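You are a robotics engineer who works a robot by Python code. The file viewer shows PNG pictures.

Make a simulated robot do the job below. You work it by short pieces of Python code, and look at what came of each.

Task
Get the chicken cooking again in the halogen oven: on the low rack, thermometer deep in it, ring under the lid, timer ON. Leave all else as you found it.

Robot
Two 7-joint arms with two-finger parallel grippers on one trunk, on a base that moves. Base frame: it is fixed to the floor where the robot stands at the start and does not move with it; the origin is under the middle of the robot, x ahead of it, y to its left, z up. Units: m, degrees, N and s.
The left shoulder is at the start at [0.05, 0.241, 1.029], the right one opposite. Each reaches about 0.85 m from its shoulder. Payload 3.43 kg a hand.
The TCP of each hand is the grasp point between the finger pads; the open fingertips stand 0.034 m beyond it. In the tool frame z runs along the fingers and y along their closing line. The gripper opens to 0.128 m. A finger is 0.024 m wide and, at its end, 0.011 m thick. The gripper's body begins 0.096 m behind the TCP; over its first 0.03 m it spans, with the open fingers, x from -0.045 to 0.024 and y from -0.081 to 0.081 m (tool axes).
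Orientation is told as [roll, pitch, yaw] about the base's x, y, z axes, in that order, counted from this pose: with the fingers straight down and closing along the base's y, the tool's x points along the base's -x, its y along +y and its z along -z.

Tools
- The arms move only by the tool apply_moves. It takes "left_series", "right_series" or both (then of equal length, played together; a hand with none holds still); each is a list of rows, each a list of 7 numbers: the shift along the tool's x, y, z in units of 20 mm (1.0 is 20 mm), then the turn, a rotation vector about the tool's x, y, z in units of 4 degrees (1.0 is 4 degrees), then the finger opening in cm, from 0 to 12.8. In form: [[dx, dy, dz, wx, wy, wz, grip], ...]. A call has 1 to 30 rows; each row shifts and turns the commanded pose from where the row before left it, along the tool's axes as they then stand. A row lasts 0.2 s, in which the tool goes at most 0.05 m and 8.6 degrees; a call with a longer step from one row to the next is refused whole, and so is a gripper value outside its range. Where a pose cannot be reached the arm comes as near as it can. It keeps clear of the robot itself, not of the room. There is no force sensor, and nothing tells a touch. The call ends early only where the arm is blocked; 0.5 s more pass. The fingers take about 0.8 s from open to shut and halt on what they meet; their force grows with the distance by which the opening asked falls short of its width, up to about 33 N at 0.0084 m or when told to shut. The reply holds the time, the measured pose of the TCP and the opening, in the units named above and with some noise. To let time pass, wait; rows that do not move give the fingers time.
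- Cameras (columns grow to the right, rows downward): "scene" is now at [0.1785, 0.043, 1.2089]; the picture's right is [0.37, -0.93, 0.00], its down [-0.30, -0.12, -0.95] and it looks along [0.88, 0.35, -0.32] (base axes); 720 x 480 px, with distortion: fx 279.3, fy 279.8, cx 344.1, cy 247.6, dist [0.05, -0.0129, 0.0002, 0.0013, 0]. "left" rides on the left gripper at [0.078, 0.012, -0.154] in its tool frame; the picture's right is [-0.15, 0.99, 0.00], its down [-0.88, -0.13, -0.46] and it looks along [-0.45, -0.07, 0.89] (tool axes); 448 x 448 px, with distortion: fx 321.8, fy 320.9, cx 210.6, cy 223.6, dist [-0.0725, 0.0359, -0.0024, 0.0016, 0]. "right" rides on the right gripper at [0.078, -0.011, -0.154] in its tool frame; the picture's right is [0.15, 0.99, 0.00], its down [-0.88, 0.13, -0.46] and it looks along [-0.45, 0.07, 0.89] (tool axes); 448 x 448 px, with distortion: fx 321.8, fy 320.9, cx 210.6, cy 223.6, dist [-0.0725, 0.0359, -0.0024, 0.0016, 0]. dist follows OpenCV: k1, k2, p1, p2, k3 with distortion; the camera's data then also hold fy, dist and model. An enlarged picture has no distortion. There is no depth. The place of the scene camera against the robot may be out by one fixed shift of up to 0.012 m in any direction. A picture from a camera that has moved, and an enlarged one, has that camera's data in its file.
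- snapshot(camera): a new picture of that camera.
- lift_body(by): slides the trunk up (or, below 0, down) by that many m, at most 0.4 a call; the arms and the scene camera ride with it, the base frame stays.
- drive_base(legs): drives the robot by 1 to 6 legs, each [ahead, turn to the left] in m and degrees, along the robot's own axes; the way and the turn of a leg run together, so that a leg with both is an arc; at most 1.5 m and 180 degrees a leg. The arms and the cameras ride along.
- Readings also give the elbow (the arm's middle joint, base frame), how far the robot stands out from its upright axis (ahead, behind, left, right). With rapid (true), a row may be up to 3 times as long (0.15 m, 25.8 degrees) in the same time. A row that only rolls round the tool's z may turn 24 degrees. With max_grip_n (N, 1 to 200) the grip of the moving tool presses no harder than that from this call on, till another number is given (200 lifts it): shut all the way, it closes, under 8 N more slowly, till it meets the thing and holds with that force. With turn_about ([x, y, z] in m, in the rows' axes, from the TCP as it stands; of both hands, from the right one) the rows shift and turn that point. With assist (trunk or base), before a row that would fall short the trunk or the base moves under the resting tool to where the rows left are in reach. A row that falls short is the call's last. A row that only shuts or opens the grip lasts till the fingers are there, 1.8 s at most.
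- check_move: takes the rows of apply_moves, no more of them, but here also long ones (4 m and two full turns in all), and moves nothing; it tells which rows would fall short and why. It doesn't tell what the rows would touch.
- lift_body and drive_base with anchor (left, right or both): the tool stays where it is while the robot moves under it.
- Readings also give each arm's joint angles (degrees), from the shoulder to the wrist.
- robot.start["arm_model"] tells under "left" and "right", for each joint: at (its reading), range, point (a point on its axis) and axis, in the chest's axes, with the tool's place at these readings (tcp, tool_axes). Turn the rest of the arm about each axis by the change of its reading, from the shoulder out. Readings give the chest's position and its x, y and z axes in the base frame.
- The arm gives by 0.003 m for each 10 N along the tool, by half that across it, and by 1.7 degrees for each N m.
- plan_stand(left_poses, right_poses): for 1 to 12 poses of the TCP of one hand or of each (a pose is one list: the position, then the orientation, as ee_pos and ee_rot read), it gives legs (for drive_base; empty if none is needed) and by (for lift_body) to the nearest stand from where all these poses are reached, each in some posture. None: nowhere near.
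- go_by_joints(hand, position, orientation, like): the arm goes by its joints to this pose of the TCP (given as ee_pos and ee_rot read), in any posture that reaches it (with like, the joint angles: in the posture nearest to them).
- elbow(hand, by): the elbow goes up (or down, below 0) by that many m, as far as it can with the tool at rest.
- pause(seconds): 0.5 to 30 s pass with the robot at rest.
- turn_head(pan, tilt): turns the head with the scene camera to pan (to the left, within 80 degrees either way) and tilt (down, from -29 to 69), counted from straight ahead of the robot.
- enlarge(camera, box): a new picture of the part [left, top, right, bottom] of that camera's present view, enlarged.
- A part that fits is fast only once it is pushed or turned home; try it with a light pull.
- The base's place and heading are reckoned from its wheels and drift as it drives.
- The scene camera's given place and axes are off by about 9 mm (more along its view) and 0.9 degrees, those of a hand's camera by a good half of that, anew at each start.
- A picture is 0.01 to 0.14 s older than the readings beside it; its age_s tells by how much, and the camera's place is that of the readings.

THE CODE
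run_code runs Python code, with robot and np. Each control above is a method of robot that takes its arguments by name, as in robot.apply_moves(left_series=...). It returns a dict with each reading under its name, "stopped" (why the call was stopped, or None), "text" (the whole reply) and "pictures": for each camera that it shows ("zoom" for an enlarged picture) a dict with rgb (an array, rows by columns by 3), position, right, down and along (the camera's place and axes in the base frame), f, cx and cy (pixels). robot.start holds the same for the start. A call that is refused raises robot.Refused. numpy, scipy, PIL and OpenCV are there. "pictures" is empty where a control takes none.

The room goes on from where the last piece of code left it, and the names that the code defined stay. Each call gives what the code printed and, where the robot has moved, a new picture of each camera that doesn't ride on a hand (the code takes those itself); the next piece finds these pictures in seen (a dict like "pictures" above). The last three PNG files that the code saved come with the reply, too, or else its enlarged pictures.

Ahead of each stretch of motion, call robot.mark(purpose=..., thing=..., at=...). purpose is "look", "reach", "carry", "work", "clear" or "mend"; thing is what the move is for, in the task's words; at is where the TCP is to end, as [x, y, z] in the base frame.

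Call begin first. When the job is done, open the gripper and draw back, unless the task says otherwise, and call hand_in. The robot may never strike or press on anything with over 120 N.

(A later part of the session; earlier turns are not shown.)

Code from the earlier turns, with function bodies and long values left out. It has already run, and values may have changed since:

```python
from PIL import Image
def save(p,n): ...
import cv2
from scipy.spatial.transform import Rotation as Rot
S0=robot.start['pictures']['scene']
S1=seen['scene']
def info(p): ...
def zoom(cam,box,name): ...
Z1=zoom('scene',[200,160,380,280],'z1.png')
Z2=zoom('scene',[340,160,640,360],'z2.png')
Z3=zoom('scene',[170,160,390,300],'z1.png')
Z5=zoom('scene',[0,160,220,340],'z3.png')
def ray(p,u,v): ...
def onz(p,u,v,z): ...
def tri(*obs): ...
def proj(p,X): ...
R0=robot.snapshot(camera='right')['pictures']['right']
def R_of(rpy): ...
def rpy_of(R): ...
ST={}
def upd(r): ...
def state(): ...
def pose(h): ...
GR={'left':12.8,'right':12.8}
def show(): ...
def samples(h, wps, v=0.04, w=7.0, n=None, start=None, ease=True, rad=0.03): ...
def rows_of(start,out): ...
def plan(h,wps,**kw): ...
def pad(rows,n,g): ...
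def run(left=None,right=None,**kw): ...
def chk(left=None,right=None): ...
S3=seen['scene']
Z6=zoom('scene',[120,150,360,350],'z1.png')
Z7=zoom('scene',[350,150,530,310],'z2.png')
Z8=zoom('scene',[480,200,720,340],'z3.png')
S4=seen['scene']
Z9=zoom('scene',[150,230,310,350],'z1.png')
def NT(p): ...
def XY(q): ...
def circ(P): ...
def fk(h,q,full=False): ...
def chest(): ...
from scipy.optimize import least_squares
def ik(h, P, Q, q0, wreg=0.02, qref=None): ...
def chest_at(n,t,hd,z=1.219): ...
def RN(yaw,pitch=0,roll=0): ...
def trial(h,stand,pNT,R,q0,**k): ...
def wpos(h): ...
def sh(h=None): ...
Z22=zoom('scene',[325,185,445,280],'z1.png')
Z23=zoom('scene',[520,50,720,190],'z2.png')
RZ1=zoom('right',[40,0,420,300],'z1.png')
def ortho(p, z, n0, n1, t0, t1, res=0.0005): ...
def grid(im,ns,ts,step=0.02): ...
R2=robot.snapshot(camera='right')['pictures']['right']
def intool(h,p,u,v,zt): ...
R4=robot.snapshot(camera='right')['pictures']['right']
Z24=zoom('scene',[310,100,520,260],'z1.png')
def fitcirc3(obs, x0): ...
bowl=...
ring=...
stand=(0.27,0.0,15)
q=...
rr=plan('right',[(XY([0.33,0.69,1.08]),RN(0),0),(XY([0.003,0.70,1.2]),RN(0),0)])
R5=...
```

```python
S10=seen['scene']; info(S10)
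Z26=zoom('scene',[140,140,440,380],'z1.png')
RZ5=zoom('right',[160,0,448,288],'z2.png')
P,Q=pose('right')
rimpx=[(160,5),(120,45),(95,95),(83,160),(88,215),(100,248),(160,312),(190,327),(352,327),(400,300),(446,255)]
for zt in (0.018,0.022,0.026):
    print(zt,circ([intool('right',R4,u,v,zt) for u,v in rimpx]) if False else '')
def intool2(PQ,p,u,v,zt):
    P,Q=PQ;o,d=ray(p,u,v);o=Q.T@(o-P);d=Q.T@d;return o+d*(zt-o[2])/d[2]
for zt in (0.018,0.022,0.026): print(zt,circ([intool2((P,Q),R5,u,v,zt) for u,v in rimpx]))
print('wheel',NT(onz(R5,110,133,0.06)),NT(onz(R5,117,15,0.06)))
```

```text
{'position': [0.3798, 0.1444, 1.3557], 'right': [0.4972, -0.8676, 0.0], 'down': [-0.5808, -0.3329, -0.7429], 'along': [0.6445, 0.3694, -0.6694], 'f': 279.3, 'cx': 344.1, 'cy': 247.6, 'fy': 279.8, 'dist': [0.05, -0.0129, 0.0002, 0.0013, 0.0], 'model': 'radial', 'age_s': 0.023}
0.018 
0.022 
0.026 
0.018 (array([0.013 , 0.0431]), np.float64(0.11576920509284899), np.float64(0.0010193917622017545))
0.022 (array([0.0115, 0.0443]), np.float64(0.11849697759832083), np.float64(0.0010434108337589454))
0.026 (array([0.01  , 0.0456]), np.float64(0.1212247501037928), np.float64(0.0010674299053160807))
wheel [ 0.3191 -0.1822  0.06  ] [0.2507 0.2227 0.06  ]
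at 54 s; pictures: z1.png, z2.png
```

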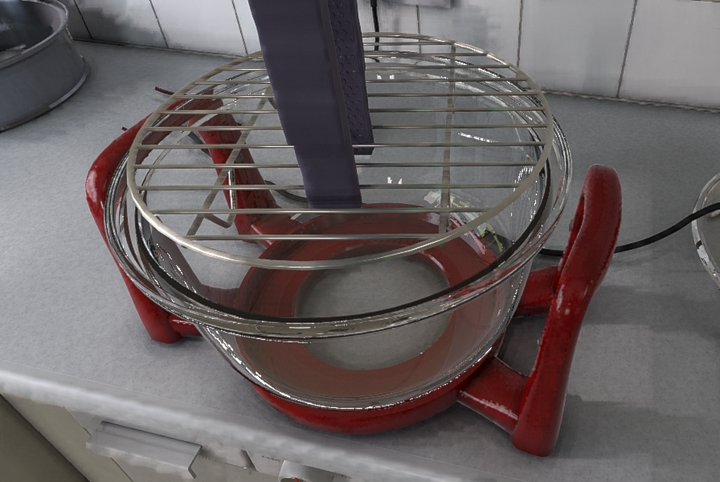

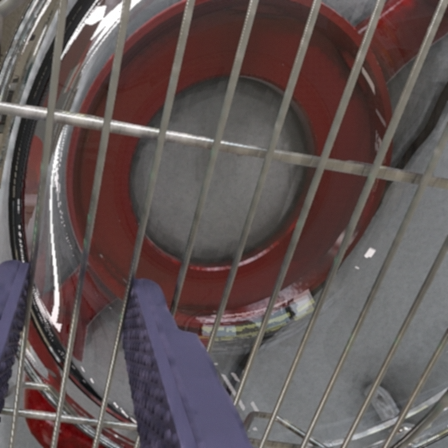

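```python
hole=fitcirc3([(RZ5,[(131,170),(150,120),(190,87),(240,76),(290,100),(313,150),(300,210),(260,250),(205,267),(155,245),(135,210)]),(Z26,[(294,318),(310,277),(360,254),(410,252),(450,285),(445,330),(400,363),(350,370),(310,352)])],[0.71,0.19,0.95,0.07]);print('hole',hole)
rimf=fitcirc3([(Z26,[(103,210),(125,270),(190,318),(300,339),(400,325),(500,283),(555,220),(571,165),(560,120)]),(R5,[(146,130),(148,80),(160,20),(148,190),(380,315),(420,302),(446,290)])],[0.71,0.19,1.1,0.165]);print('rim',rimf)
print('right foot',NT(onz(Z26,535,455,0.918)),'left foot',NT(onz(Z26,162,343,0.918)),'edge',NT(onz(S10,200,349,0.918)),NT(onz(S10,600,432,0.918)))
def drawc(p,circles,name,sc=1):
    im=cv2.resize(p['rgb'],None,fx=sc,fy=sc,interpolation=cv2.INTER_CUBIC)
    for x in circles:
        q=proj(p,[XY([x[0]+x[3]*np.cos(a),x[1]+x[3]*np.sin(a),x[2]]) for a in np.linspace(0,2*np.pi,90)])
        for u,v in q: cv2.circle(im,(int(round((u+.5)*sc-.5)),int(round((v+.5)*sc-.5))),1,(0,255,0),-1)
    Image.fromarray(im).save(name)
drawc(Z26,[hole[0],rimf[0]],'a.png');drawc(R5,[hole[0],rimf[0]],'b.png',2)
```

```text
hole (array([0.7316, 0.1888, 0.9256, 0.0752]), np.float64(4.7241258662193815))
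rim (array([0.7372, 0.1935, 1.1055, 0.1754]), np.float64(10.027263973407319))
right foot [0.6181 0.0203 0.918 ] left foot [0.6465 0.3703 0.918 ] edge [0.5829 0.3116 0.918 ] [ 0.6002 -0.2743  0.918 ]
at 54 s; pictures: a.png, b.png
```

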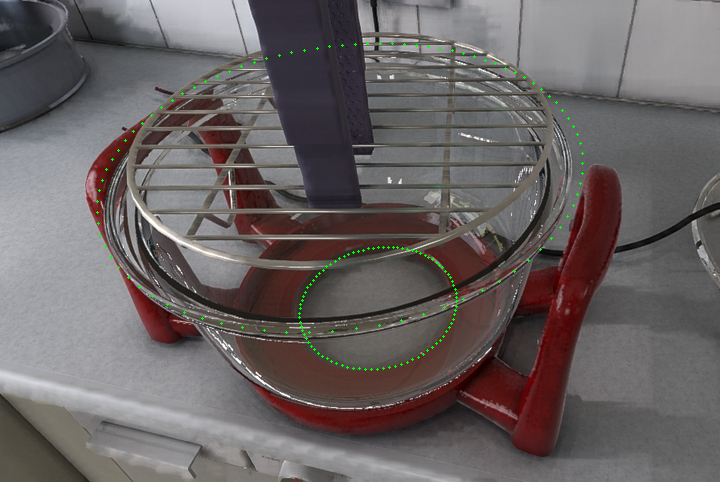

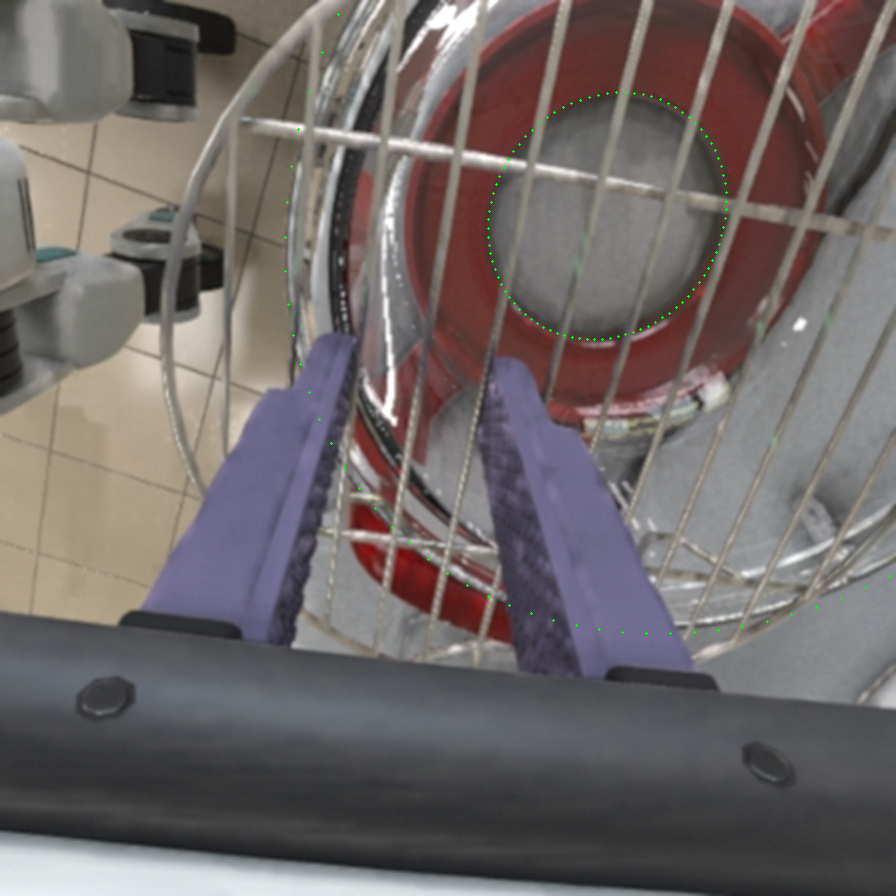

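```python
RZ6=zoom('right',[135,150,285,300],'z1.png')
Z27=zoom('scene',[240,170,330,260],'z2.png')
PQ6=pose('right')
def tipbox(h,PQ=None,w=None):
    P,Q=PQ or pose(h);w=(ST[h+'_grip_width'] if w is None else w)/2;segs=[]
    for s in(-1,1):
        for x in(-0.012,0.012):
            for y in (w,w+0.011): segs.append([P+Q@[x,s*y,0.034],P+Q@[x,s*y,0.0]])
        for y in (w,w+0.011): segs.append([P+Q@[-0.012,s*y,0.034],P+Q@[0.012,s*y,0.034]])
        for x in(-0.012,0.012): segs.append([P+Q@[x,s*w,0.034],P+Q@[x,s*(w+0.011),0.034]])
    return segs
def drawsegs(p,segs,name,sc=1):
    im=cv2.resize(p['rgb'],None,fx=sc,fy=sc,interpolation=cv2.INTER_CUBIC)
    for sg in segs:
        q=(proj(p,sg)+.5)*sc-.5
        for a,b in zip(q[:-1],q[1:]): cv2.line(im,tuple(np.round(a).astype(int)),tuple(np.round(b).astype(int)),(0,255,0),1)
    Image.fromarray(im).save(name)
drawsegs(RZ6,tipbox('right'),'z1.png',2);drawsegs(Z27,tipbox('right'),'z2.png')
```

```text
at 54 s; pictures: z1.png, z2.png
```

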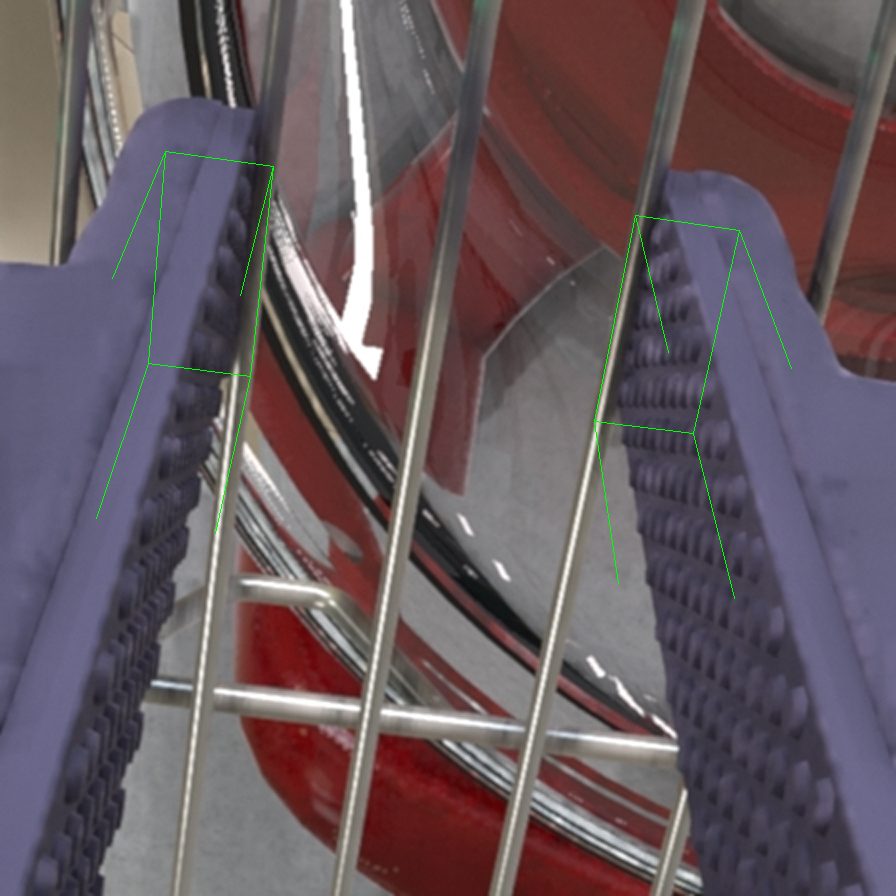

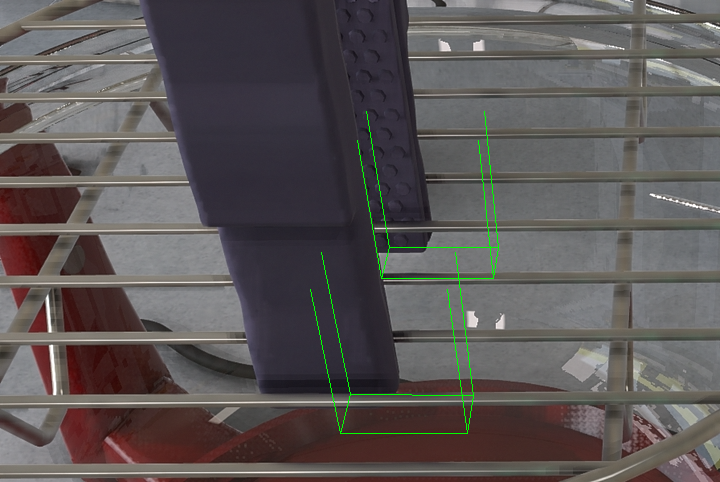

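```python
CAL={'scene':np.zeros(9),'right':np.zeros(6),'left':np.zeros(6)}
def cal(p,cam,hd=None,par=None):
    par=CAL[cam] if par is None else par
    A=np.array([p['right'],p['down'],p['along']],float).T
    u,_,vt=np.linalg.svd(A);A=u@vt
    pos=np.array(p['position'],float)+A@par[3:6]
    if cam=='scene':
        if hd is None: hd=ST['robot x, y, heading'][2]
        pos=pos+Rot.from_euler('z',hd,degrees=True).apply(par[6:9])
    B=A@Rot.from_rotvec(par[:3]).as_matrix()
    q=dict(p);q.update(position=pos,right=B[:,0],down=B[:,1],along=B[:,2]);return q
PQ4=(XY([0.3644,0.79,0.9889]),R_of([-0.1,0.4,17.0]))
PQL0=(np.array([0.395,0.3146,1.1385]),R_of([0.1,0,0.2]));PQR0=(np.array([0.3045,-0.0027,1.0811]),R_of([0,0,0]))
hA,hB,hC=-0.1,107.4,29.9
# obs: (picture,cam,heading,u,v,sigma_px,pose or None)
w=0.0377/2
known=[([0,-(w+0.011),0.033],[(Z27,'scene',hC,328,393,8,PQ6)]),
 ([-0.012,w+0.001,0.034],[(Z27,'scene',hC,430,251,6,PQ6),(RZ6,'right',0,307,187,5,PQ6)]),
 ([0.012,w+0.0015,0.034],[(RZ6,'right',0,334,86,3,PQ6),(Z24,'scene',hB,319,267,2,PQ4)]),
 ([0.012,-w-0.0015,0.034],[(RZ6,'right',0,127,55,3,PQ6)]),
 ([0.011,-w-0.010,0.033],[(Z24,'scene',hB,356,320,2,PQ4)]),
]
free=[
 [(R5,'right',0,120,60,1,PQ6),(Z24,'scene',hB,307,365,2,PQ4),(Z26,'scene',hC,187,238,2,PQ6)],
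 [(R5,'right',0,160,267,1,PQ6),(Z24,'scene',hB,473,316,2,PQ4),(Z26,'scene',hC,443,236,2,PQ6)],
 [(R5,'right',0,405,295,1,PQ6),(Z24,'scene',hB,328,148,2,PQ4),(Z26,'scene',hC,453,43,2,PQ6)],
 [(Z22,'scene',hB,174,127,2,None),(RZ1,'right',0,446,112,1.5,None),(R2,'right',0,444,107,1.5,None)],
 [(Z22,'scene',hB,322,408,2,None),(RZ1,'right',0,194,69,1.5,None),(R2,'right',0,135,57,1.5,None)],
 [(Z22,'scene',hB,364,78,2,None),(RZ1,'right',0,391,248,1.5,None),(R2,'right',0,379,256,1.5,None)],
 [(Z22,'scene',hB,538,343,2,None),(RZ1,'right',0,176,215,1.5,None)],
 [(Z22,'scene',hB,324,235,3,None),(RZ1,'right',0,315,167,1.5,None),(R2,'right',0,295,163,1.5,None)],
 [(S0,'scene',hA,24,323,1.5,None),(S1,'scene',hA,279,265,1.5,None),(S3,'scene',hA,36,345,1.5,None),(S4,'scene',hA,320,291,1.5,None)],
 [(S0,'scene',hA,232,379,1.5,None),(S1,'scene',hA,405,361,1.5,None),(S3,'scene',hA,232,375,1.5,None),(S4,'scene',hA,429,401,1.5,None)],
 [(S0,'scene',hA,301,360,1.5,None),(S1,'scene',hA,480,373,1.5,None),(R0,'right',0,348,312,1.5,None),(S3,'scene',hA,289,358,1.5,None)],
 [(S0,'scene',hA,516,395,1.5,None),(S3,'scene',hA,457,375,1.5,None),(R0,'right',0,127,314,1.5,None)],
 [(Z3,'scene',hA,473,161,2,None),(Z8,'scene',hA,535,105,2,None)],
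 [(Z1,'scene',hA,84,248,2,None),(Z9,'scene',hA,505,15,2,None)],
]
def solve_cal():
    X0=[]
    for ob in free:
        o=ob if ob[0][6] is None else [x for x in ob if x[6] is ob[0][6]]
        X=tri(*[(x[0],x[3],x[4]) for x in o])[0]
        if ob[0][6] is not None: X=ob[0][6][1].T@(X-ob[0][6][0])
        X0.append(X)
    sig=np.r_[[np.radians(.55)]*3,.004,.004,.007,[.005]*3,[np.radians(.33)]*3,.0025,.0025,.004,[np.radians(.33)]*3,.0025,.0025,.004]
    def f(x):
        par={'scene':x[:9],'right':x[9:15],'left':x[15:21]};res=list(x[:21]/sig)
        for X,ob in known+[(x[21+3*i:24+3*i],ob) for i,ob in enumerate(free)]:
            for p,cam,hd,u,v,s,PQ in ob:
                W=np.array(X) if PQ is None else PQ[0]+PQ[1]@np.array(X)
                res+=list((proj(cal(p,cam,hd,par[cam]),W)[0]-[u,v])/s)
        return np.array(res)
    s=least_squares(f,np.r_[np.zeros(21),np.ravel(X0)],x_scale=0.01,loss='soft_l1')
    CAL['scene'],CAL['right'],CAL['left']=s.x[:9],s.x[9:15],s.x[15:21]
    for k,v in CAL.items(): print(k,np.degrees(v[:3]),v[3:])
    print(np.round(s.fun,1));return s
s=solve_cal();print(s.x[21:30].reshape(3,3),[NT(x) for x in s.x[30:].reshape(-1,3)])
hole=fitcirc3([(cal(RZ5,'right'),[(131,170),(150,120),(190,87),(240,76),(290,100),(313,150),(300,210),(260,250),(205,267),(155,245),(135,210)]),(cal(Z26,'scene'),[(294,318),(310,277),(360,254),(410,252),(450,285),(445,330),(400,363),(350,370),(310,352)])],[0.71,0.19,0.95,0.07]);print('hole',hole)
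rimf=fitcirc3([(cal(Z26,'scene'),[(103,210),(125,270),(190,318),(300,339),(400,325),(500,283),(555,220),(571,165),(560,120),(380,33)]),(cal(R5,'right'),[(146,130),(148,80),(160,20),(148,190),(380,315),(420,302),(446,290)])],[0.71,0.19,1.1,0.165]);print('rim',rimf)
for zt in (0.022,0.026): print(zt,circ([intool2(PQ6,cal(R5,'right'),u,v,zt) for u,v in rimpx]))
```

```text
scene [-0.0626  0.0763  0.3524] [ 0.008   0.0032  0.0056 -0.0013 -0.0045 -0.0024]
right [-0.2234  0.0079 -0.0205] [-0.0008  0.0024  0.0133]
left [-0. -0.  0.] [-0. -0. -0.]
[-0.1  0.1  0.6  2.   0.8  0.8 -0.3 -0.9 -0.5 -0.7  0.  -0.1 -0.3  0.9  3.3 -0.  -0.   0.  -0.  -0.  -0.  -0.1  0.7 -0.4 -1.1  0.7  1.6  0.6 -0.5
  1.4  4.  -0.4  0.1  2.   1.3 -0.1  0.7 -2.3  0.3 -0.6 -0.  -0.7 -0.5 -5.6 -0.9 18.  -0.1 -0.2  0.2 -1.2 -0.1  0.1  0.   0.2  0.1 -0.5  0.8  0.7
 -0.7  0.6 -0.   0.1  0.4  0.2 -1.  -0.2 -0.6 -0.8  0.6  0.1 -0.8 -0.4  0.1 -0.2  0.5  0.5 -0.   0.8  0.2 -0.4 -0.5  0.3 -0.2 -0.1  0.1 -0.3 -0.4
 -0.3  1.1 -0.  -0.   0.1  0.2 -0.1  0.2  0.2 -0.3  0.6  0.1 -0.   0.4  1.3 -0.6  0.4 -2.   0.3  0.1 -0.1 -0.3  0.3 -0.1  0.7 -0.4 -0.3  0.1 -0.1
  0.   0.1 -0. ]
[[ 0.0632 -0.0526  0.0294]
 [-0.0706 -0.0271  0.0534]
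 [-0.054   0.1442  0.0291]] [array([0.3006, 0.9685, 0.7777]), array([0.301 , 0.7707, 0.7762]), array([0.4157, 0.9696, 0.7774]), array([0.4152, 0.7704, 0.775 ]), array([0.3591, 0.8905, 0.7484]), array([0.6023, 0.6063, 0.8986]), array([0.6005, 0.2278, 0.7879]), array([0.642 , 0.1005, 0.8021]), array([ 0.5868, -0.283 ,  0.8048]), array([ 1.0903, -1.1224,  0.92  ]), array([0.7242, 1.0956, 0.9153])]
hole (array([0.7348, 0.1787, 0.9156, 0.0753]), np.float64(3.004200823485768))
rim (array([0.7394, 0.1815, 1.0969, 0.1744]), np.float64(9.664026933630808))
0.022 (array([0.0065, 0.0416]), np.float64(0.11147096482188969), np.float64(0.0009968553314977924))
0.026 (array([0.0049, 0.0429]), np.float64(0.11420578894150603), np.float64(0.0010213121396781683))
at 54 s; pictures: none, as the robot has not moved
```

```python
free[1]=free[1][1:]+[]
free[1]=[(Z24,'scene',hB,473,316,2,PQ4),(Z26,'scene',hC,443,236,2,PQ6),(R5,'right',0,120,255,200,PQ6),(R4,'right',0,120,255,200,PQ4)]
known[1]=([-0.012,w+0.0025,0.034],known[1][1]);known[2]=([0.012,w+0.0025,0.034],known[2][1]);known[3]=([0.012,-w-0.0025,0.034],known[3][1])
s=solve_cal();print(s.x[21:30].reshape(3,3),[NT(x) for x in s.x[30:].reshape(-1,3)])
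hole=fitcirc3([(cal(RZ5,'right'),[(131,170),(150,120),(190,87),(240,76),(290,100),(313,150),(300,210),(260,250),(205,267),(155,245),(135,210)]),(cal(Z26,'scene'),[(294,318),(310,277),(360,254),(410,252),(450,285),(445,330),(400,363),(350,370),(310,352)])],[0.71,0.19,0.95,0.07]);print('hole',hole)
rimpts=[(103,210),(125,270),(190,318),(300,339),(400,325),(500,283),(555,220),(571,165),(560,120),(380,33)]
for z in (1.07,1.085,1.1): print(z,circ([NT(onz(cal(Z26,'scene'),u,v,z)) for u,v in rimpts]),circ([NT(onz(cal(R5,'right'),u,v,z)) for u,v in [(146,130),(148,80),(160,20),(148,190),(380,315),(420,302),(446,290)]]))
for zt in (0.022,0.026): print(zt,circ([intool2(PQ6,cal(R5,'right'),u,v,zt) for u,v in rimpx]))
print('bowl rim earlier',fitcirc3([(cal(Z6,'scene',hA),[(155,243),(200,183),(300,141),(400,127),(500,140),(551,190),(520,250),(400,297),(300,308),(200,296)]),(cal(Z2,'scene',hA),[(108,103),(160,76),(230,69),(400,74),(520,93),(588,128),(540,157),(400,164),(230,150),(140,128)])],[0.72,0.2,1.08,0.16]))
```

```text
scene [0.051  0.111  0.4909] [ 0.0099  0.0045  0.005  -0.0007 -0.002  -0.0018]
right [-0.3116 -0.0166 -0.0771] [-0.0004  0.0023  0.0122]
left [-0.  0. -0.] [-0. -0. -0.]
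[ 0.1  0.2  0.9  2.5  1.1  0.7 -0.1 -0.4 -0.4 -0.9 -0.1 -0.2 -0.1  0.9  3.  -0.   0.  -0.  -0.  -0.  -0.   0.2  0.8 -0.  -1.6  1.7  1.6  1.5 -0.4
  0.9  3.4 -2.5 -0.3  1.8  1.1 -0.1  0.5 -2.6 -0.  -0.3  0.1  0.   0.4  0.  -0.3 -0.   0.  -0.   0.  -0.3  0.1 -1.9 -0.4  0.2 -0.   0.  -0.  -0.6
  0.7  0.4 -0.6  0.6 -0.  -0.   0.3  0.3 -0.9 -0.5 -0.6 -0.8  1.  -0.1 -0.7 -0.3  0.  -0.2  0.4  0.3 -0.   0.8  0.3 -0.5 -0.4  0.3 -0.3 -0.2  0.1
 -0.3 -0.3 -0.4  1.1 -0.  -0.   0.   0.1 -0.1  0.2  0.2 -0.3  0.5  0.2 -0.   0.3  1.2 -0.5  0.4 -1.8  0.4 -0.  -0.  -0.5  0.4 -0.3  0.4 -0.2 -0.2
  0.1 -0.1  0.   0.1 -0. ]
[[ 0.0636 -0.0525  0.0292]
 [-0.0536 -0.0533  0.0277]
 [-0.0541  0.1452  0.029 ]] [array([0.3004, 0.9682, 0.779 ]), array([0.3009, 0.7707, 0.776 ]), array([0.4166, 0.9712, 0.7764]), array([0.4157, 0.7706, 0.774 ]), array([0.3593, 0.8911, 0.7481]), array([0.6042, 0.6063, 0.9003]), array([0.6029, 0.2287, 0.7879]), array([0.6421, 0.1008, 0.8035]), array([ 0.5902, -0.2842,  0.8021]), array([ 1.0775, -1.1088,  0.9256]), array([0.7275, 1.0957, 0.918 ])]
hole (array([0.7347, 0.1788, 0.917 , 0.0752]), np.float64(3.186445373487374))
1.07 (array([0.7849, 0.2067]), np.float64(0.200968122033523), np.float64(0.011901400959660413)) (array([0.7571, 0.18  ]), np.float64(0.19619643298304507), np.float64(0.0037119466232530818))
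1.085 (array([0.7645, 0.1963]), np.float64(0.19009215083919587), np.float64(0.01125732222369305)) (array([0.7485, 0.181 ]), np.float64(0.18523754203858686), np.float64(0.0035046094274778228))
1.1 (array([0.7441, 0.186 ]), np.float64(0.17921617964487108), np.float64(0.010613243487722634)) (array([0.7398, 0.182 ]), np.float64(0.17427865109412685), np.float64(0.0032972722317020364))
0.022 (array([0.0063, 0.0422]), np.float64(0.11216201357024182), np.float64(0.0010307513458587408))
0.026 (array([0.0048, 0.0435]), np.float64(0.11489844790808605), np.float64(0.0010558987490373734))
bowl rim earlier (array([0.724 , 0.1799, 1.0963, 0.1673]), np.float64(4.011946185169574))
at 54 s; pictures: none, as the robot has not moved
```

```python
BOWL=np.array([0.731,0.179])
Rk=RN(-70)
off=NT(Rk@np.array([0.005,0.046,0]))[:2]
tc=BOWL-off;print(tc)
robot.mark(purpose='carry',thing='low rack',at=XY([*tc,1.0]).tolist())
rr=plan('right',[(XY([tc[0]-0.004,tc[1]-0.003,1.18]),Rk,0,0.03),(XY([*tc,1.14]),Rk,0,0.025),(XY([*tc,1.035]),Rk,0,0.028)])
c=chk(None,rr)
if 'every row is in reach' in c['text']:
    run(None,rr);sh('right')
R6=robot.snapshot(camera='right')['pictures']['right']; Image.fromarray(R6['rgb']).resize((896,896),Image.BICUBIC).save('r.png')
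Z28=zoom('scene',[180,200,400,380],'z1.png')
```

```text
[0.6895 0.1586]
every row is in reach
right NT [0.6887 0.1575 1.0329] rot [-0.1, 0.0, -53.3] grip 0.0377 q [100.1, -2.2, -95.2, 67.8, -78.6, 88.8, -27.4] elbow [ 0.6339 -0.1354  1.2745]
t 56.0 base NT [ 0.2371 -0.01  ] 12.899999999999999 chest z 1.2207 out [0.546, 0.28, 0.419, 0.294] stopped None
at 56 s; pictures: scene, r.png, z1.png
```

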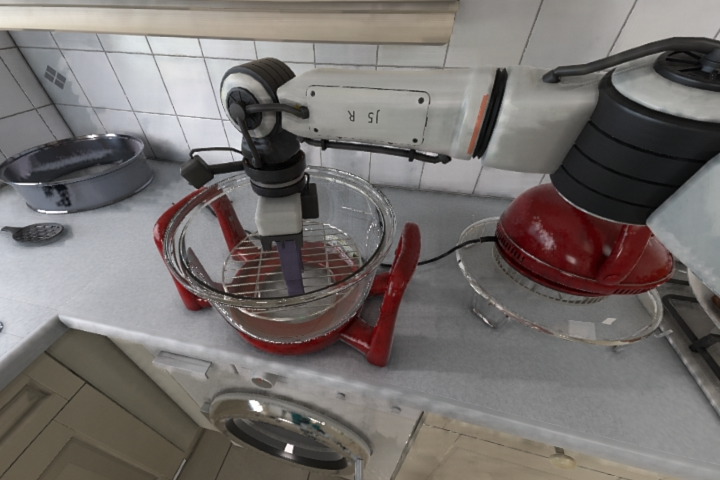

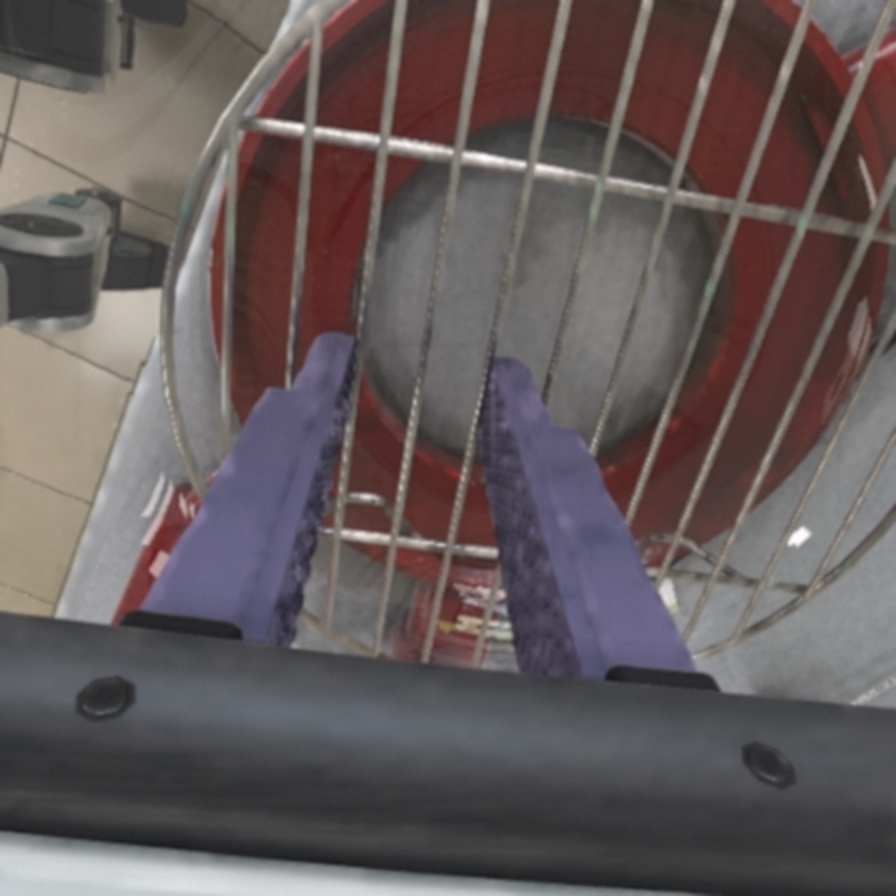

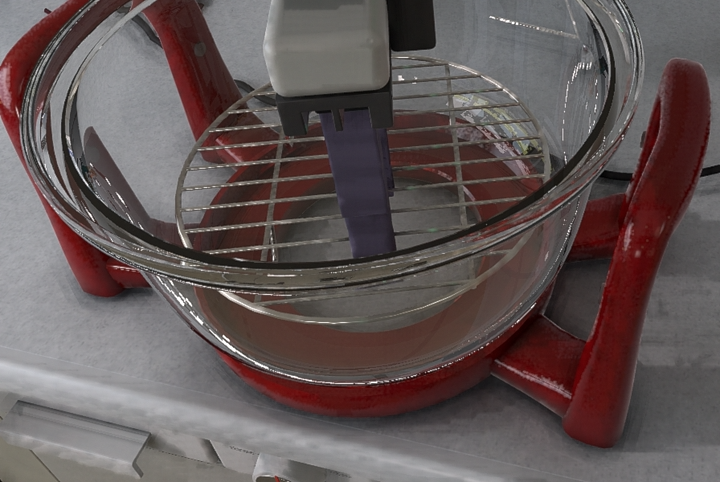

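```python
h2=lambda L:[((u+.5)/2-.5,(v+.5)/2-.5) for u,v in L]
hole=fitcirc3([(cal(RZ5,'right'),[(131,170),(150,120),(190,87),(240,76),(290,100),(313,150),(300,210),(260,250),(205,267),(155,245),(135,210)]),(cal(R6,'right'),h2([(360,300),(385,205),(470,135),(560,117),(650,145),(715,225),(725,310),(680,410),(600,465),(450,460),(380,390)]))],[0.73,0.18,0.92,0.075]);print('hole',hole)
outer=fitcirc3([(cal(R5,'right'),h2([(406,240),(425,130),(470,55),(740,8),(810,90),(825,170),(810,255),(760,340),(420,325)])),(cal(R6,'right'),h2([(209,280),(222,180),(290,60),(350,5),(800,12),(865,130),(884,250),(850,390),(740,525),(235,410)]))],[0.73,0.18,0.94,0.13]);print('outer',outer)
drawc(cal(Z28,'scene'),[hole[0],outer[0],[*outer[0][:2],0.9,outer[0][3]],[*outer[0][:2],1.105,0.168]],'a.png')
print(NT(pose('right')[0]+pose('right')[1]@np.array([0.005,0.046,0.029])))
```

```text
hole (array([0.7352, 0.1784, 0.9181, 0.0751]), np.float64(3.9148521341101645))
outer (array([0.7328, 0.1771, 0.9396, 0.1268]), np.float64(4.348694442070475))
[0.7303 0.1777 1.0038]
at 56 s; pictures: a.png
```

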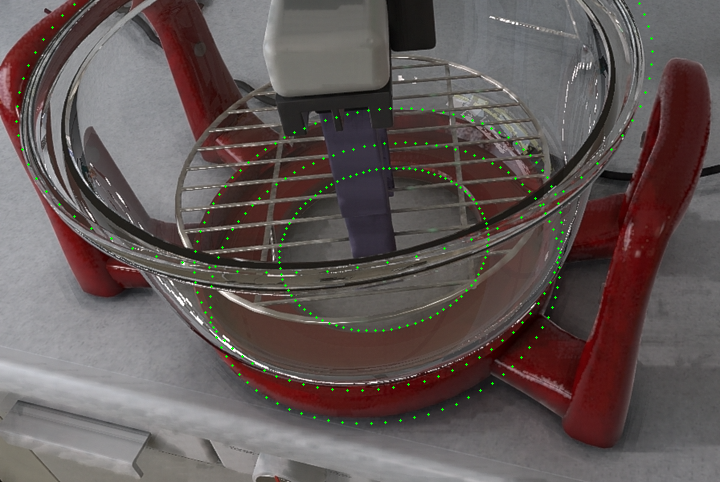

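```python
def step(h,d,n=1,g=None,**kw):
    P,Q=pose(h);v=Q.T@XY(d)/0.02/n;g=GR[h] if g is None else g
    rows=[[*map(float,v),0,0,0,g]]*n
    return run(rows if h=='left' else None,rows if h=='right' else None,**kw)
def flow(a,b,pts):
    A=cv2.cvtColor(a['rgb'],cv2.COLOR_RGB2GRAY);B=cv2.cvtColor(b['rgb'],cv2.COLOR_RGB2GRAY)
    p=np.array(pts,np.float32).reshape(-1,1,2);q,st,_=cv2.calcOpticalFlowPyrLK(A,B,p,None,winSize=(13,13),maxLevel=1)
    return np.round((q-p).reshape(-1,2),1).tolist()
kp=[(155,66),(230,79),(368,104),(402,110),(230,275)]
rr=plan('right',[(XY([tc[0]+0.002,tc[1],0.998]),Rk,0,0.014)])
run(None,rr);zc=0.998
for i in range(5):
    Ra=robot.snapshot(camera='right')['pictures']['right'];fl=flow(R6,Ra,kp)
    print(round(zc,4),wpos('right'),ST['right_ee_rot'],fl)
    if wpos('right')[2]-zc>0.002 or np.median(np.linalg.norm(fl,axis=1))>1.0: break
    step('right',[0,0,-0.004]);zc-=0.004
Image.fromarray(Ra['rgb']).resize((896,896),Image.BICUBIC).save('r.png')
Z28=zoom('scene',[180,200,400,380],'z1.png')
```

```text
0.998 [0.693  0.1595 0.9991] [-0.1, -0.1, -53.0] [[-0.10000000149011612, 0.10000000149011612], [0.10000000149011612, 0.0], [-0.0, 0.10000000149011612], [-0.0, -0.0], [-0.0, 0.10000000149011612]]
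0.994 [0.6928 0.1586 0.9953] [-0.1, -0.1, -53.0] [[-0.10000000149011612, 0.10000000149011612], [0.10000000149011612, 0.10000000149011612], [-0.0, 0.10000000149011612], [-0.10000000149011612, 0.20000000298023224], [0.10000000149011612, 0.0]]
0.99 [0.6918 0.1594 0.9919] [-0.2, 0.0, -53.0] [[-0.0, 0.10000000149011612], [-0.10000000149011612, 0.10000000149011612], [-0.0, 0.20000000298023224], [-0.20000000298023224, 0.30000001192092896], [0.10000000149011612, 0.0]]
0.986 [0.6906 0.1599 0.9889] [0.2, 0.1, -52.8] [[-0.30000001192092896, 0.0], [0.10000000149011612, 0.0], [0.30000001192092896, 0.10000000149011612], [0.0, 0.30000001192092896], [0.6000000238418579, -0.0]]
at 59 s; pictures: scene, r.png, z1.png
```

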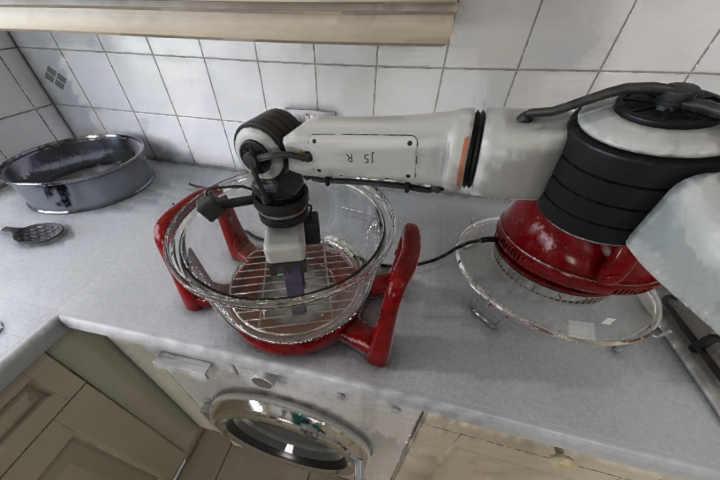

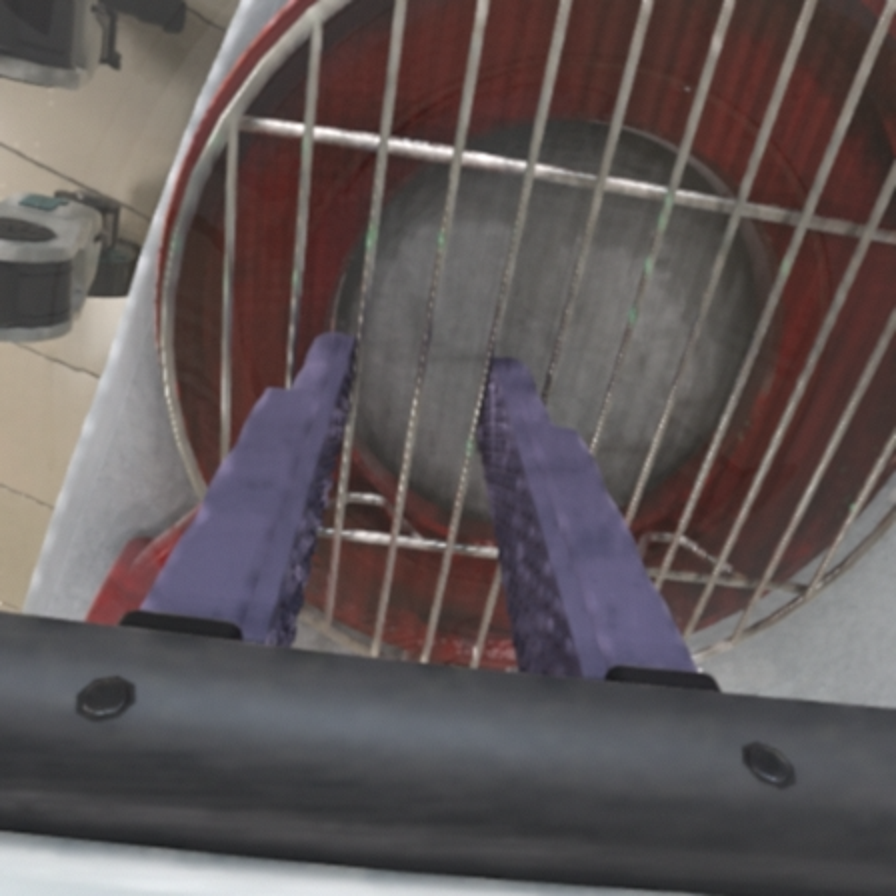

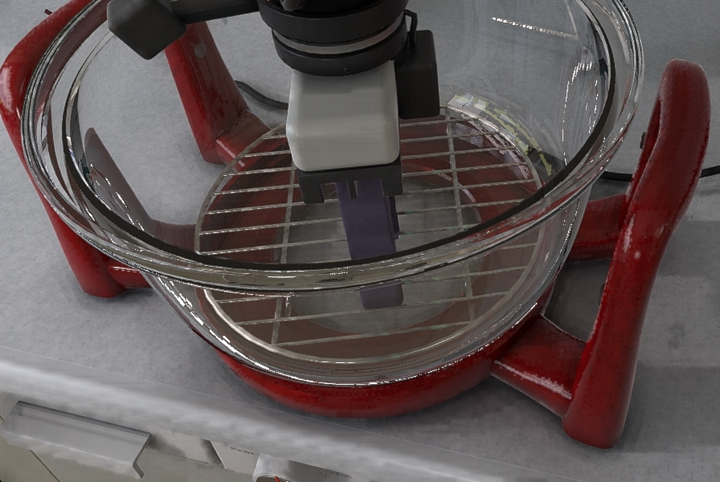

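```python
robot.mark(purpose='clear',thing='low rack',at=XY([0.66,0.1,1.2]).tolist())
run(None,[[0,0,-0.05,0,0,0,4.3],[0,0,0,0,0,0,4.3],[0,0,0,0,0,0,4.3]]);sh('right')
p=wpos('right')
rr=plan('right',[(XY([p[0],p[1],1.02]),Rk,4.3,0.015),(XY([p[0],p[1],1.18]),Rk,4.3)])
run(None,rr);sh('right')
R7=robot.snapshot(camera='right')['pictures']['right']; Image.fromarray(R7['rgb']).resize((896,896),Image.BICUBIC).save('r.png')
Z29=zoom('scene',[140,140,440,380],'z1.png')
robot.mark(purpose='look',thing='chicken',at=ST['right_ee_pos'])
upd(robot.turn_head(pan=-55,tilt=35))
```

```text
right NT [0.6907 0.1597 0.9888] rot [0.2, 0.1, -52.8] grip 0.0428 q [96.7, -2.6, -99.1, 67.9, -80.4, 83.7, -27.9] elbow [ 0.6295 -0.1357  1.2529]
t 60.0 base NT [ 0.2371 -0.01  ] 12.899999999999999 chest z 1.2216 out [0.548, 0.28, 0.419, 0.294] stopped None
right NT [0.6918 0.1594 1.1799] rot [-0.2, -0.4, -52.8] grip 0.0428 q [113.4, -7.4, -88.0, 52.2, -70.5, 103.5, -35.2] elbow [ 0.5991 -0.1121  1.3409]
t 62.1 base NT [ 0.2371 -0.01  ] 12.899999999999999 chest z 1.2216 out [0.549, 0.28, 0.419, 0.298] stopped None
at 64 s; pictures: scene, r.png, z1.png
```

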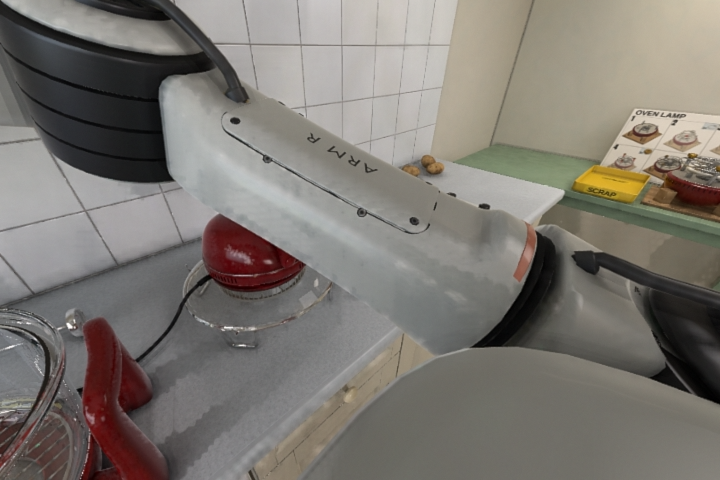

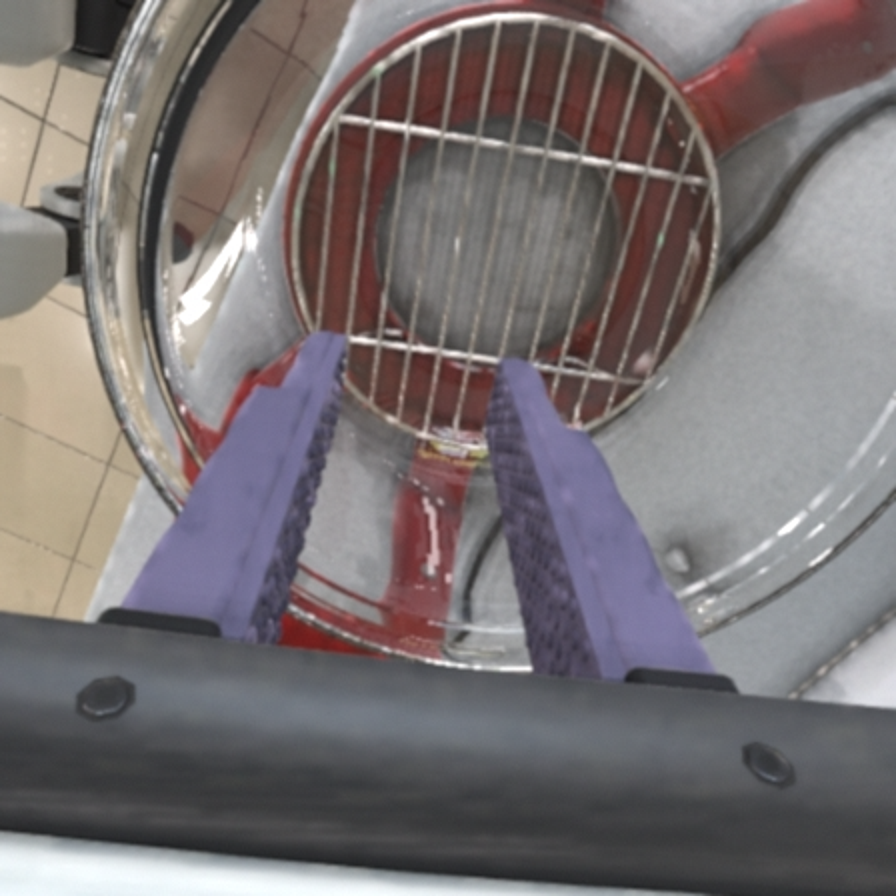

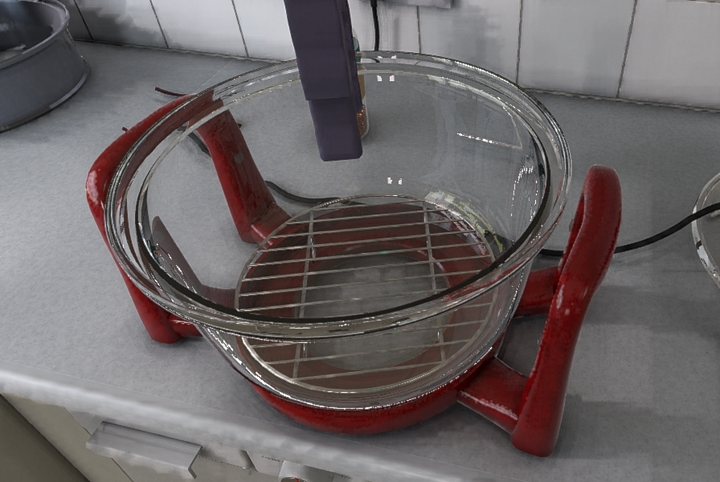

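```python
S11=seen['scene']
Z30=zoom('scene',[0,280,120,360],'z1.png')
def RZX(z,x):
    z=XY(z);z=z/np.linalg.norm(z);x=XY(x);x=x-z*(x@z);x/=np.linalg.norm(x);return np.array([x,np.cross(z,x),z]).T
def tilt(R,az,ang):
    # lean the fingers by ang degrees toward the NT azimuth az
    ax=XY([np.sin(np.radians(az)),-np.cos(np.radians(az)),0]);return Rot.from_rotvec(ax*np.radians(ang)).as_matrix()@R
print(NT(tilt(RN(0),0,30)[:,2]))
def standnow():
    b=ST['robot x, y, heading'];return (*NT(b[:2]),b[2]-17,ST['chest position'][2])
def simpath(h,wps,stand=None,q=None,every=3,start=None,**kw):
    stand=stand or standnow();q=np.array(ST[h+'_joint angles']) if q is None else q
    st,out=samples(h,wps,start=start,**kw)
    c,C=chest_at(*stand)
    for i,(P,Q,g) in enumerate(out):
        q,e,a,pts=ik(h,C.T@(P-c),C.T@Q,q)
        if i%every==0 or i==len(out)-1 or e>0.003: print(i,np.round(NT(P),3),'q',np.round(q),'err %.3f %.1f'%(e,a),'el',np.round(NT(c+C@pts[3]),2),'wr',np.round(NT(c+C@pts[5]),2))
    return q
wps=[(XY([0.63,-0.05,1.17]),tilt(RN(-105),0,8),8),(XY([0.64,-0.35,1.17]),tilt(RN(-150),0,8),12.8),(XY([0.71,-0.56,1.19]),RN(-180),12.8)]
simpath('right',wps)
rr=plan('right',wps);chk(None,rr);print(len(rr))
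```

```text
[ 0.5    0.    -0.866]
0 [0.687 0.141 1.179] q [114.  -2. -88.  61. -70. 102. -29.] err 0.000 0.0 el [ 0.61 -0.14  1.35] wr [0.68 0.14 1.41]
3 [0.654 0.033 1.174] q [117.  21. -88.  96. -68.  98.   1.] err 0.000 0.0 el [ 0.62 -0.26  1.36] wr [0.63 0.03 1.41]
6 [ 0.631 -0.077  1.17 ] q [122.  41. -89. 117. -67.  98.  19.] err 0.000 0.0 el [ 0.59 -0.37  1.35] wr [ 0.6  -0.08  1.4 ]
9 [ 0.635 -0.19   1.17 ] q [124.  63. -90. 124. -67. 104.  22.] err 0.000 0.0 el [ 0.53 -0.47  1.31] wr [ 0.6  -0.19  1.4 ]
12 [ 0.638 -0.304  1.17 ] q [135.  82. -98. 122. -71. 112.  19.] err 0.000 0.0 el [ 0.45 -0.52  1.26] wr [ 0.61 -0.3   1.4 ]
13 [ 0.64  -0.342  1.17 ] q [ 167.   85. -132.  119.  -73.  112.   17.] err 0.006 0.1 el [ 0.43 -0.53  1.26] wr [ 0.61 -0.34  1.4 ]
14 [ 0.649 -0.378  1.173] q [ 167.   84. -135.  112.  -76.  112.   14.] err 0.023 0.5 el [ 0.43 -0.53  1.26] wr [ 0.64 -0.36  1.4 ]
15 [ 0.661 -0.414  1.176] q [ 167.   83. -138.  103.  -78.  112.   11.] err 0.032 1.0 el [ 0.43 -0.53  1.27] wr [ 0.67 -0.4   1.4 ]
16 [ 0.673 -0.449  1.179] q [ 167.   80. -142.   93.  -80.  112.    6.] err 0.035 1.8 el [ 0.44 -0.52  1.28] wr [ 0.7  -0.44  1.41]
17 [ 0.685 -0.485  1.183] q [ 167.   78. -144.   83.  -81.  112.    2.] err 0.033 1.2 el [ 0.44 -0.52  1.29] wr [ 0.71 -0.48  1.41]
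18 [ 0.697 -0.521  1.186] q [ 167.   78. -144.   75.  -84.  112.   -1.] err 0.026 0.9 el [ 0.44 -0.52  1.29] wr [ 0.71 -0.52  1.42]
19 [ 0.706 -0.547  1.189] q [ 164.   76. -144.   67.  -85.  112.   -4.] err 0.018 0.9 el [ 0.44 -0.52  1.3 ] wr [ 0.72 -0.55  1.42]
20 [ 0.71 -0.56  1.19] q [ 163.   75. -144.   63.  -85.  112.   -6.] err 0.013 0.8 el [ 0.45 -0.51  1.3 ] wr [ 0.72 -0.56  1.42]
right hand would fall short: row 15, 16, 17, 18 (row 15: joint 1, 6 at its end (1 is at the shoulder); short by 0.021 m and 3.0 degrees; another posture of the arm reaches the last pose; with assist the robot looks for a place from which the rows are in reach)
21
at 64 s; pictures: scene, z1.png
```

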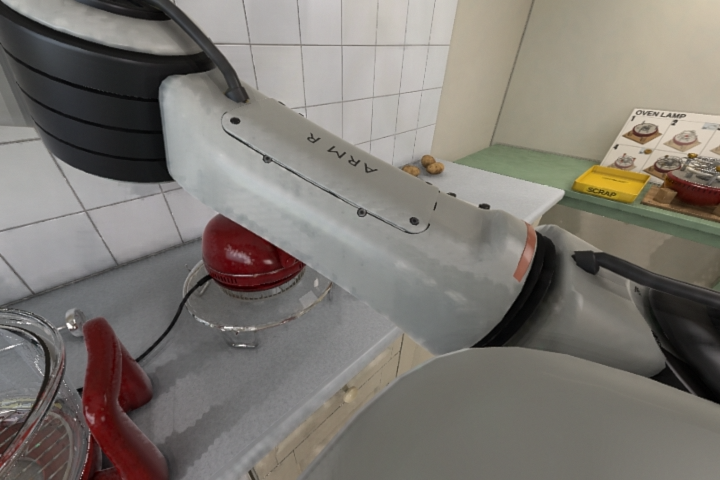

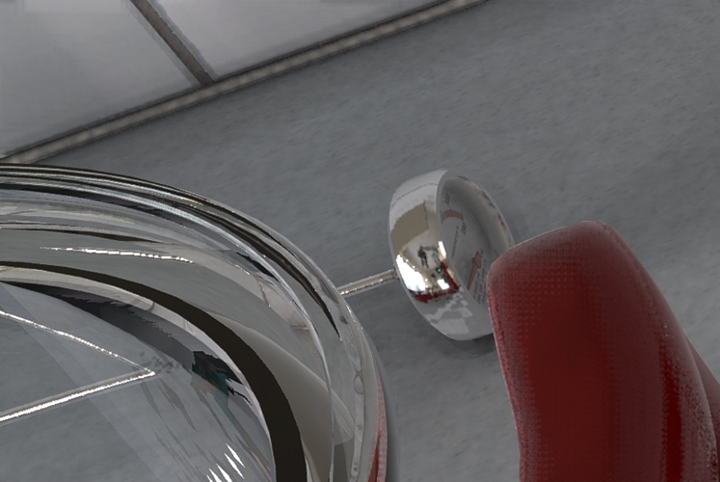

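```python
wps=[(XY([0.64,-0.03,1.17]),tilt(RN(-105),0,10),8),(XY([0.64,-0.33,1.13]),tilt(RN(-150),-10,18),12.8),(XY([0.75,-0.56,1.145]),tilt(RN(-180),-15,15),12.8)]
q=simpath('right',wps)
rr=plan('right',wps);chk(None,rr);print(len(rr))
for p in ([0.77,-0.56,1.10],[0.77,-0.56,1.03],[0.77,-0.56,1.07],[0.62,-0.50,1.08],[0.58,-0.3,1.08],[0.55,-0.1,1.18],[0.72,0.18,1.22]):
    q=trial('right',standnow(),p,RN(180),q)
```

```text
0 [0.687 0.142 1.179] q [114.  -2. -88.  61. -70. 102. -28.] err 0.000 0.0 el [ 0.61 -0.14  1.35] wr [0.68 0.14 1.41]
3 [0.658 0.035 1.173] q [118.  21. -89.  96. -70.  97.   3.] err 0.000 0.0 el [ 0.62 -0.26  1.36] wr [0.63 0.03 1.41]
6 [ 0.64  -0.075  1.164] q [122.  41. -90. 118. -70.  97.  22.] err 0.000 0.0 el [ 0.59 -0.37  1.35] wr [ 0.59 -0.07  1.4 ]
9 [ 0.64  -0.191  1.148] q [124.  65. -92. 131. -75. 101.  28.] err 0.000 0.0 el [ 0.52 -0.47  1.3 ] wr [ 0.58 -0.19  1.38]
12 [ 0.64  -0.308  1.133] q [125.  89. -92. 134. -83. 106.  23.] err 0.000 0.0 el [ 0.43 -0.53  1.23] wr [ 0.57 -0.3   1.36]
15 [ 0.681 -0.415  1.136] q [124.  97. -93. 118. -91. 108.  12.] err 0.000 0.0 el [ 0.39 -0.54  1.21] wr [ 0.61 -0.4   1.36]
18 [ 0.731 -0.521  1.142] q [123.  93. -93.  92. -98. 106.   3.] err 0.000 0.0 el [ 0.41 -0.54  1.22] wr [ 0.67 -0.51  1.37]
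20 [ 0.75  -0.56   1.145] q [ 123.   90.  -94.   80. -100.  104.    0.] err 0.000 0.0 el [ 0.43 -0.53  1.23] wr [ 0.69 -0.54  1.37]
every row is in reach
21
right [ 0.77 -0.56  1.1 ] q [114.  77. -98.  58. -94. 106.  -7.] err 0.000 0.0 elbow [ 0.485 -0.506  1.255] wrist [ 0.77  -0.56   1.336]
right [ 0.77 -0.56  1.03] q [ 107.   80. -102.   63.  -90.   95.   -5.] err 0.000 0.0 elbow [ 0.474 -0.513  1.238] wrist [ 0.77  -0.56   1.266]
right [ 0.77 -0.56  1.07] q [ 111.   79. -100.   61.  -92.  101.   -6.] err 0.000 0.0 elbow [ 0.479 -0.51   1.247] wrist [ 0.77  -0.56   1.306]
right [ 0.62 -0.5   1.08] q [107. 106. -85. 106. -89. 112.  13.] err 0.000 0.0 elbow [ 0.345 -0.544  1.203] wrist [ 0.62  -0.5    1.316]
right [ 0.58 -0.3   1.08] q [108.  92. -85. 136. -73. 106.  59.] err 0.000 0.0 elbow [ 0.416 -0.535  1.226] wrist [ 0.58  -0.3    1.316]
right [ 0.55 -0.1   1.18] q [123.  45. -83. 125. -53. 100.  98.] err 0.000 0.0 elbow [ 0.574 -0.392  1.35 ] wrist [ 0.55  -0.1    1.416]
right [0.72 0.18 1.22] q [117. -20. -90.  23. -70. 109.  59.] err 0.002 0.5 elbow [ 0.559 -0.056  1.351] wrist [0.718 0.177 1.455]
at 64 s; pictures: scene
```

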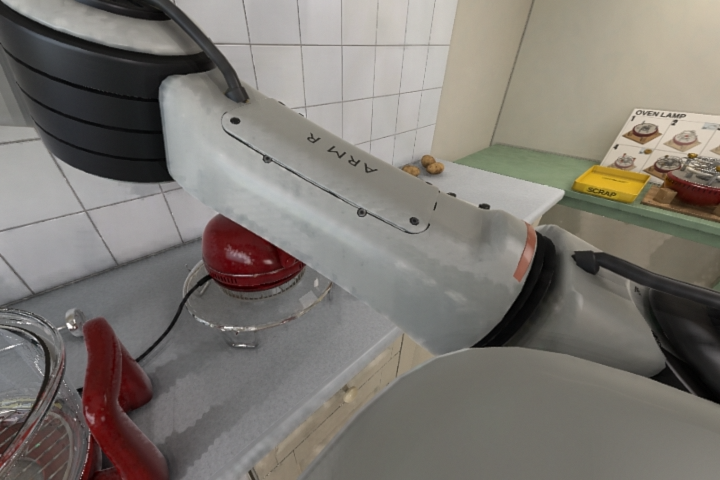

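```python
robot.mark(purpose='reach',thing='chicken',at=XY([0.77,-0.56,1.03]).tolist())
run(None,rr);sh('right')
R8=robot.snapshot(camera='right')['pictures']['right']; Image.fromarray(R8['rgb']).resize((896,896),Image.BICUBIC).save('r.png')
Z31=zoom('scene',[250,140,460,320],'z1.png')
```

```text
right NT [ 0.7454 -0.5603  1.1419] rot [3.6, 14.3, -162.7] grip 0.1276 q [115.8, 90.5, -86.4, 80.7, -99.4, 104.8, 0.3] elbow [ 0.4225 -0.5364  1.2254]
t 68.3 base NT [ 0.2371 -0.01  ] 12.899999999999999 chest z 1.217 out [0.429, 0.28, 0.419, 0.729] stopped None
at 68 s; pictures: scene, r.png, z1.png
```

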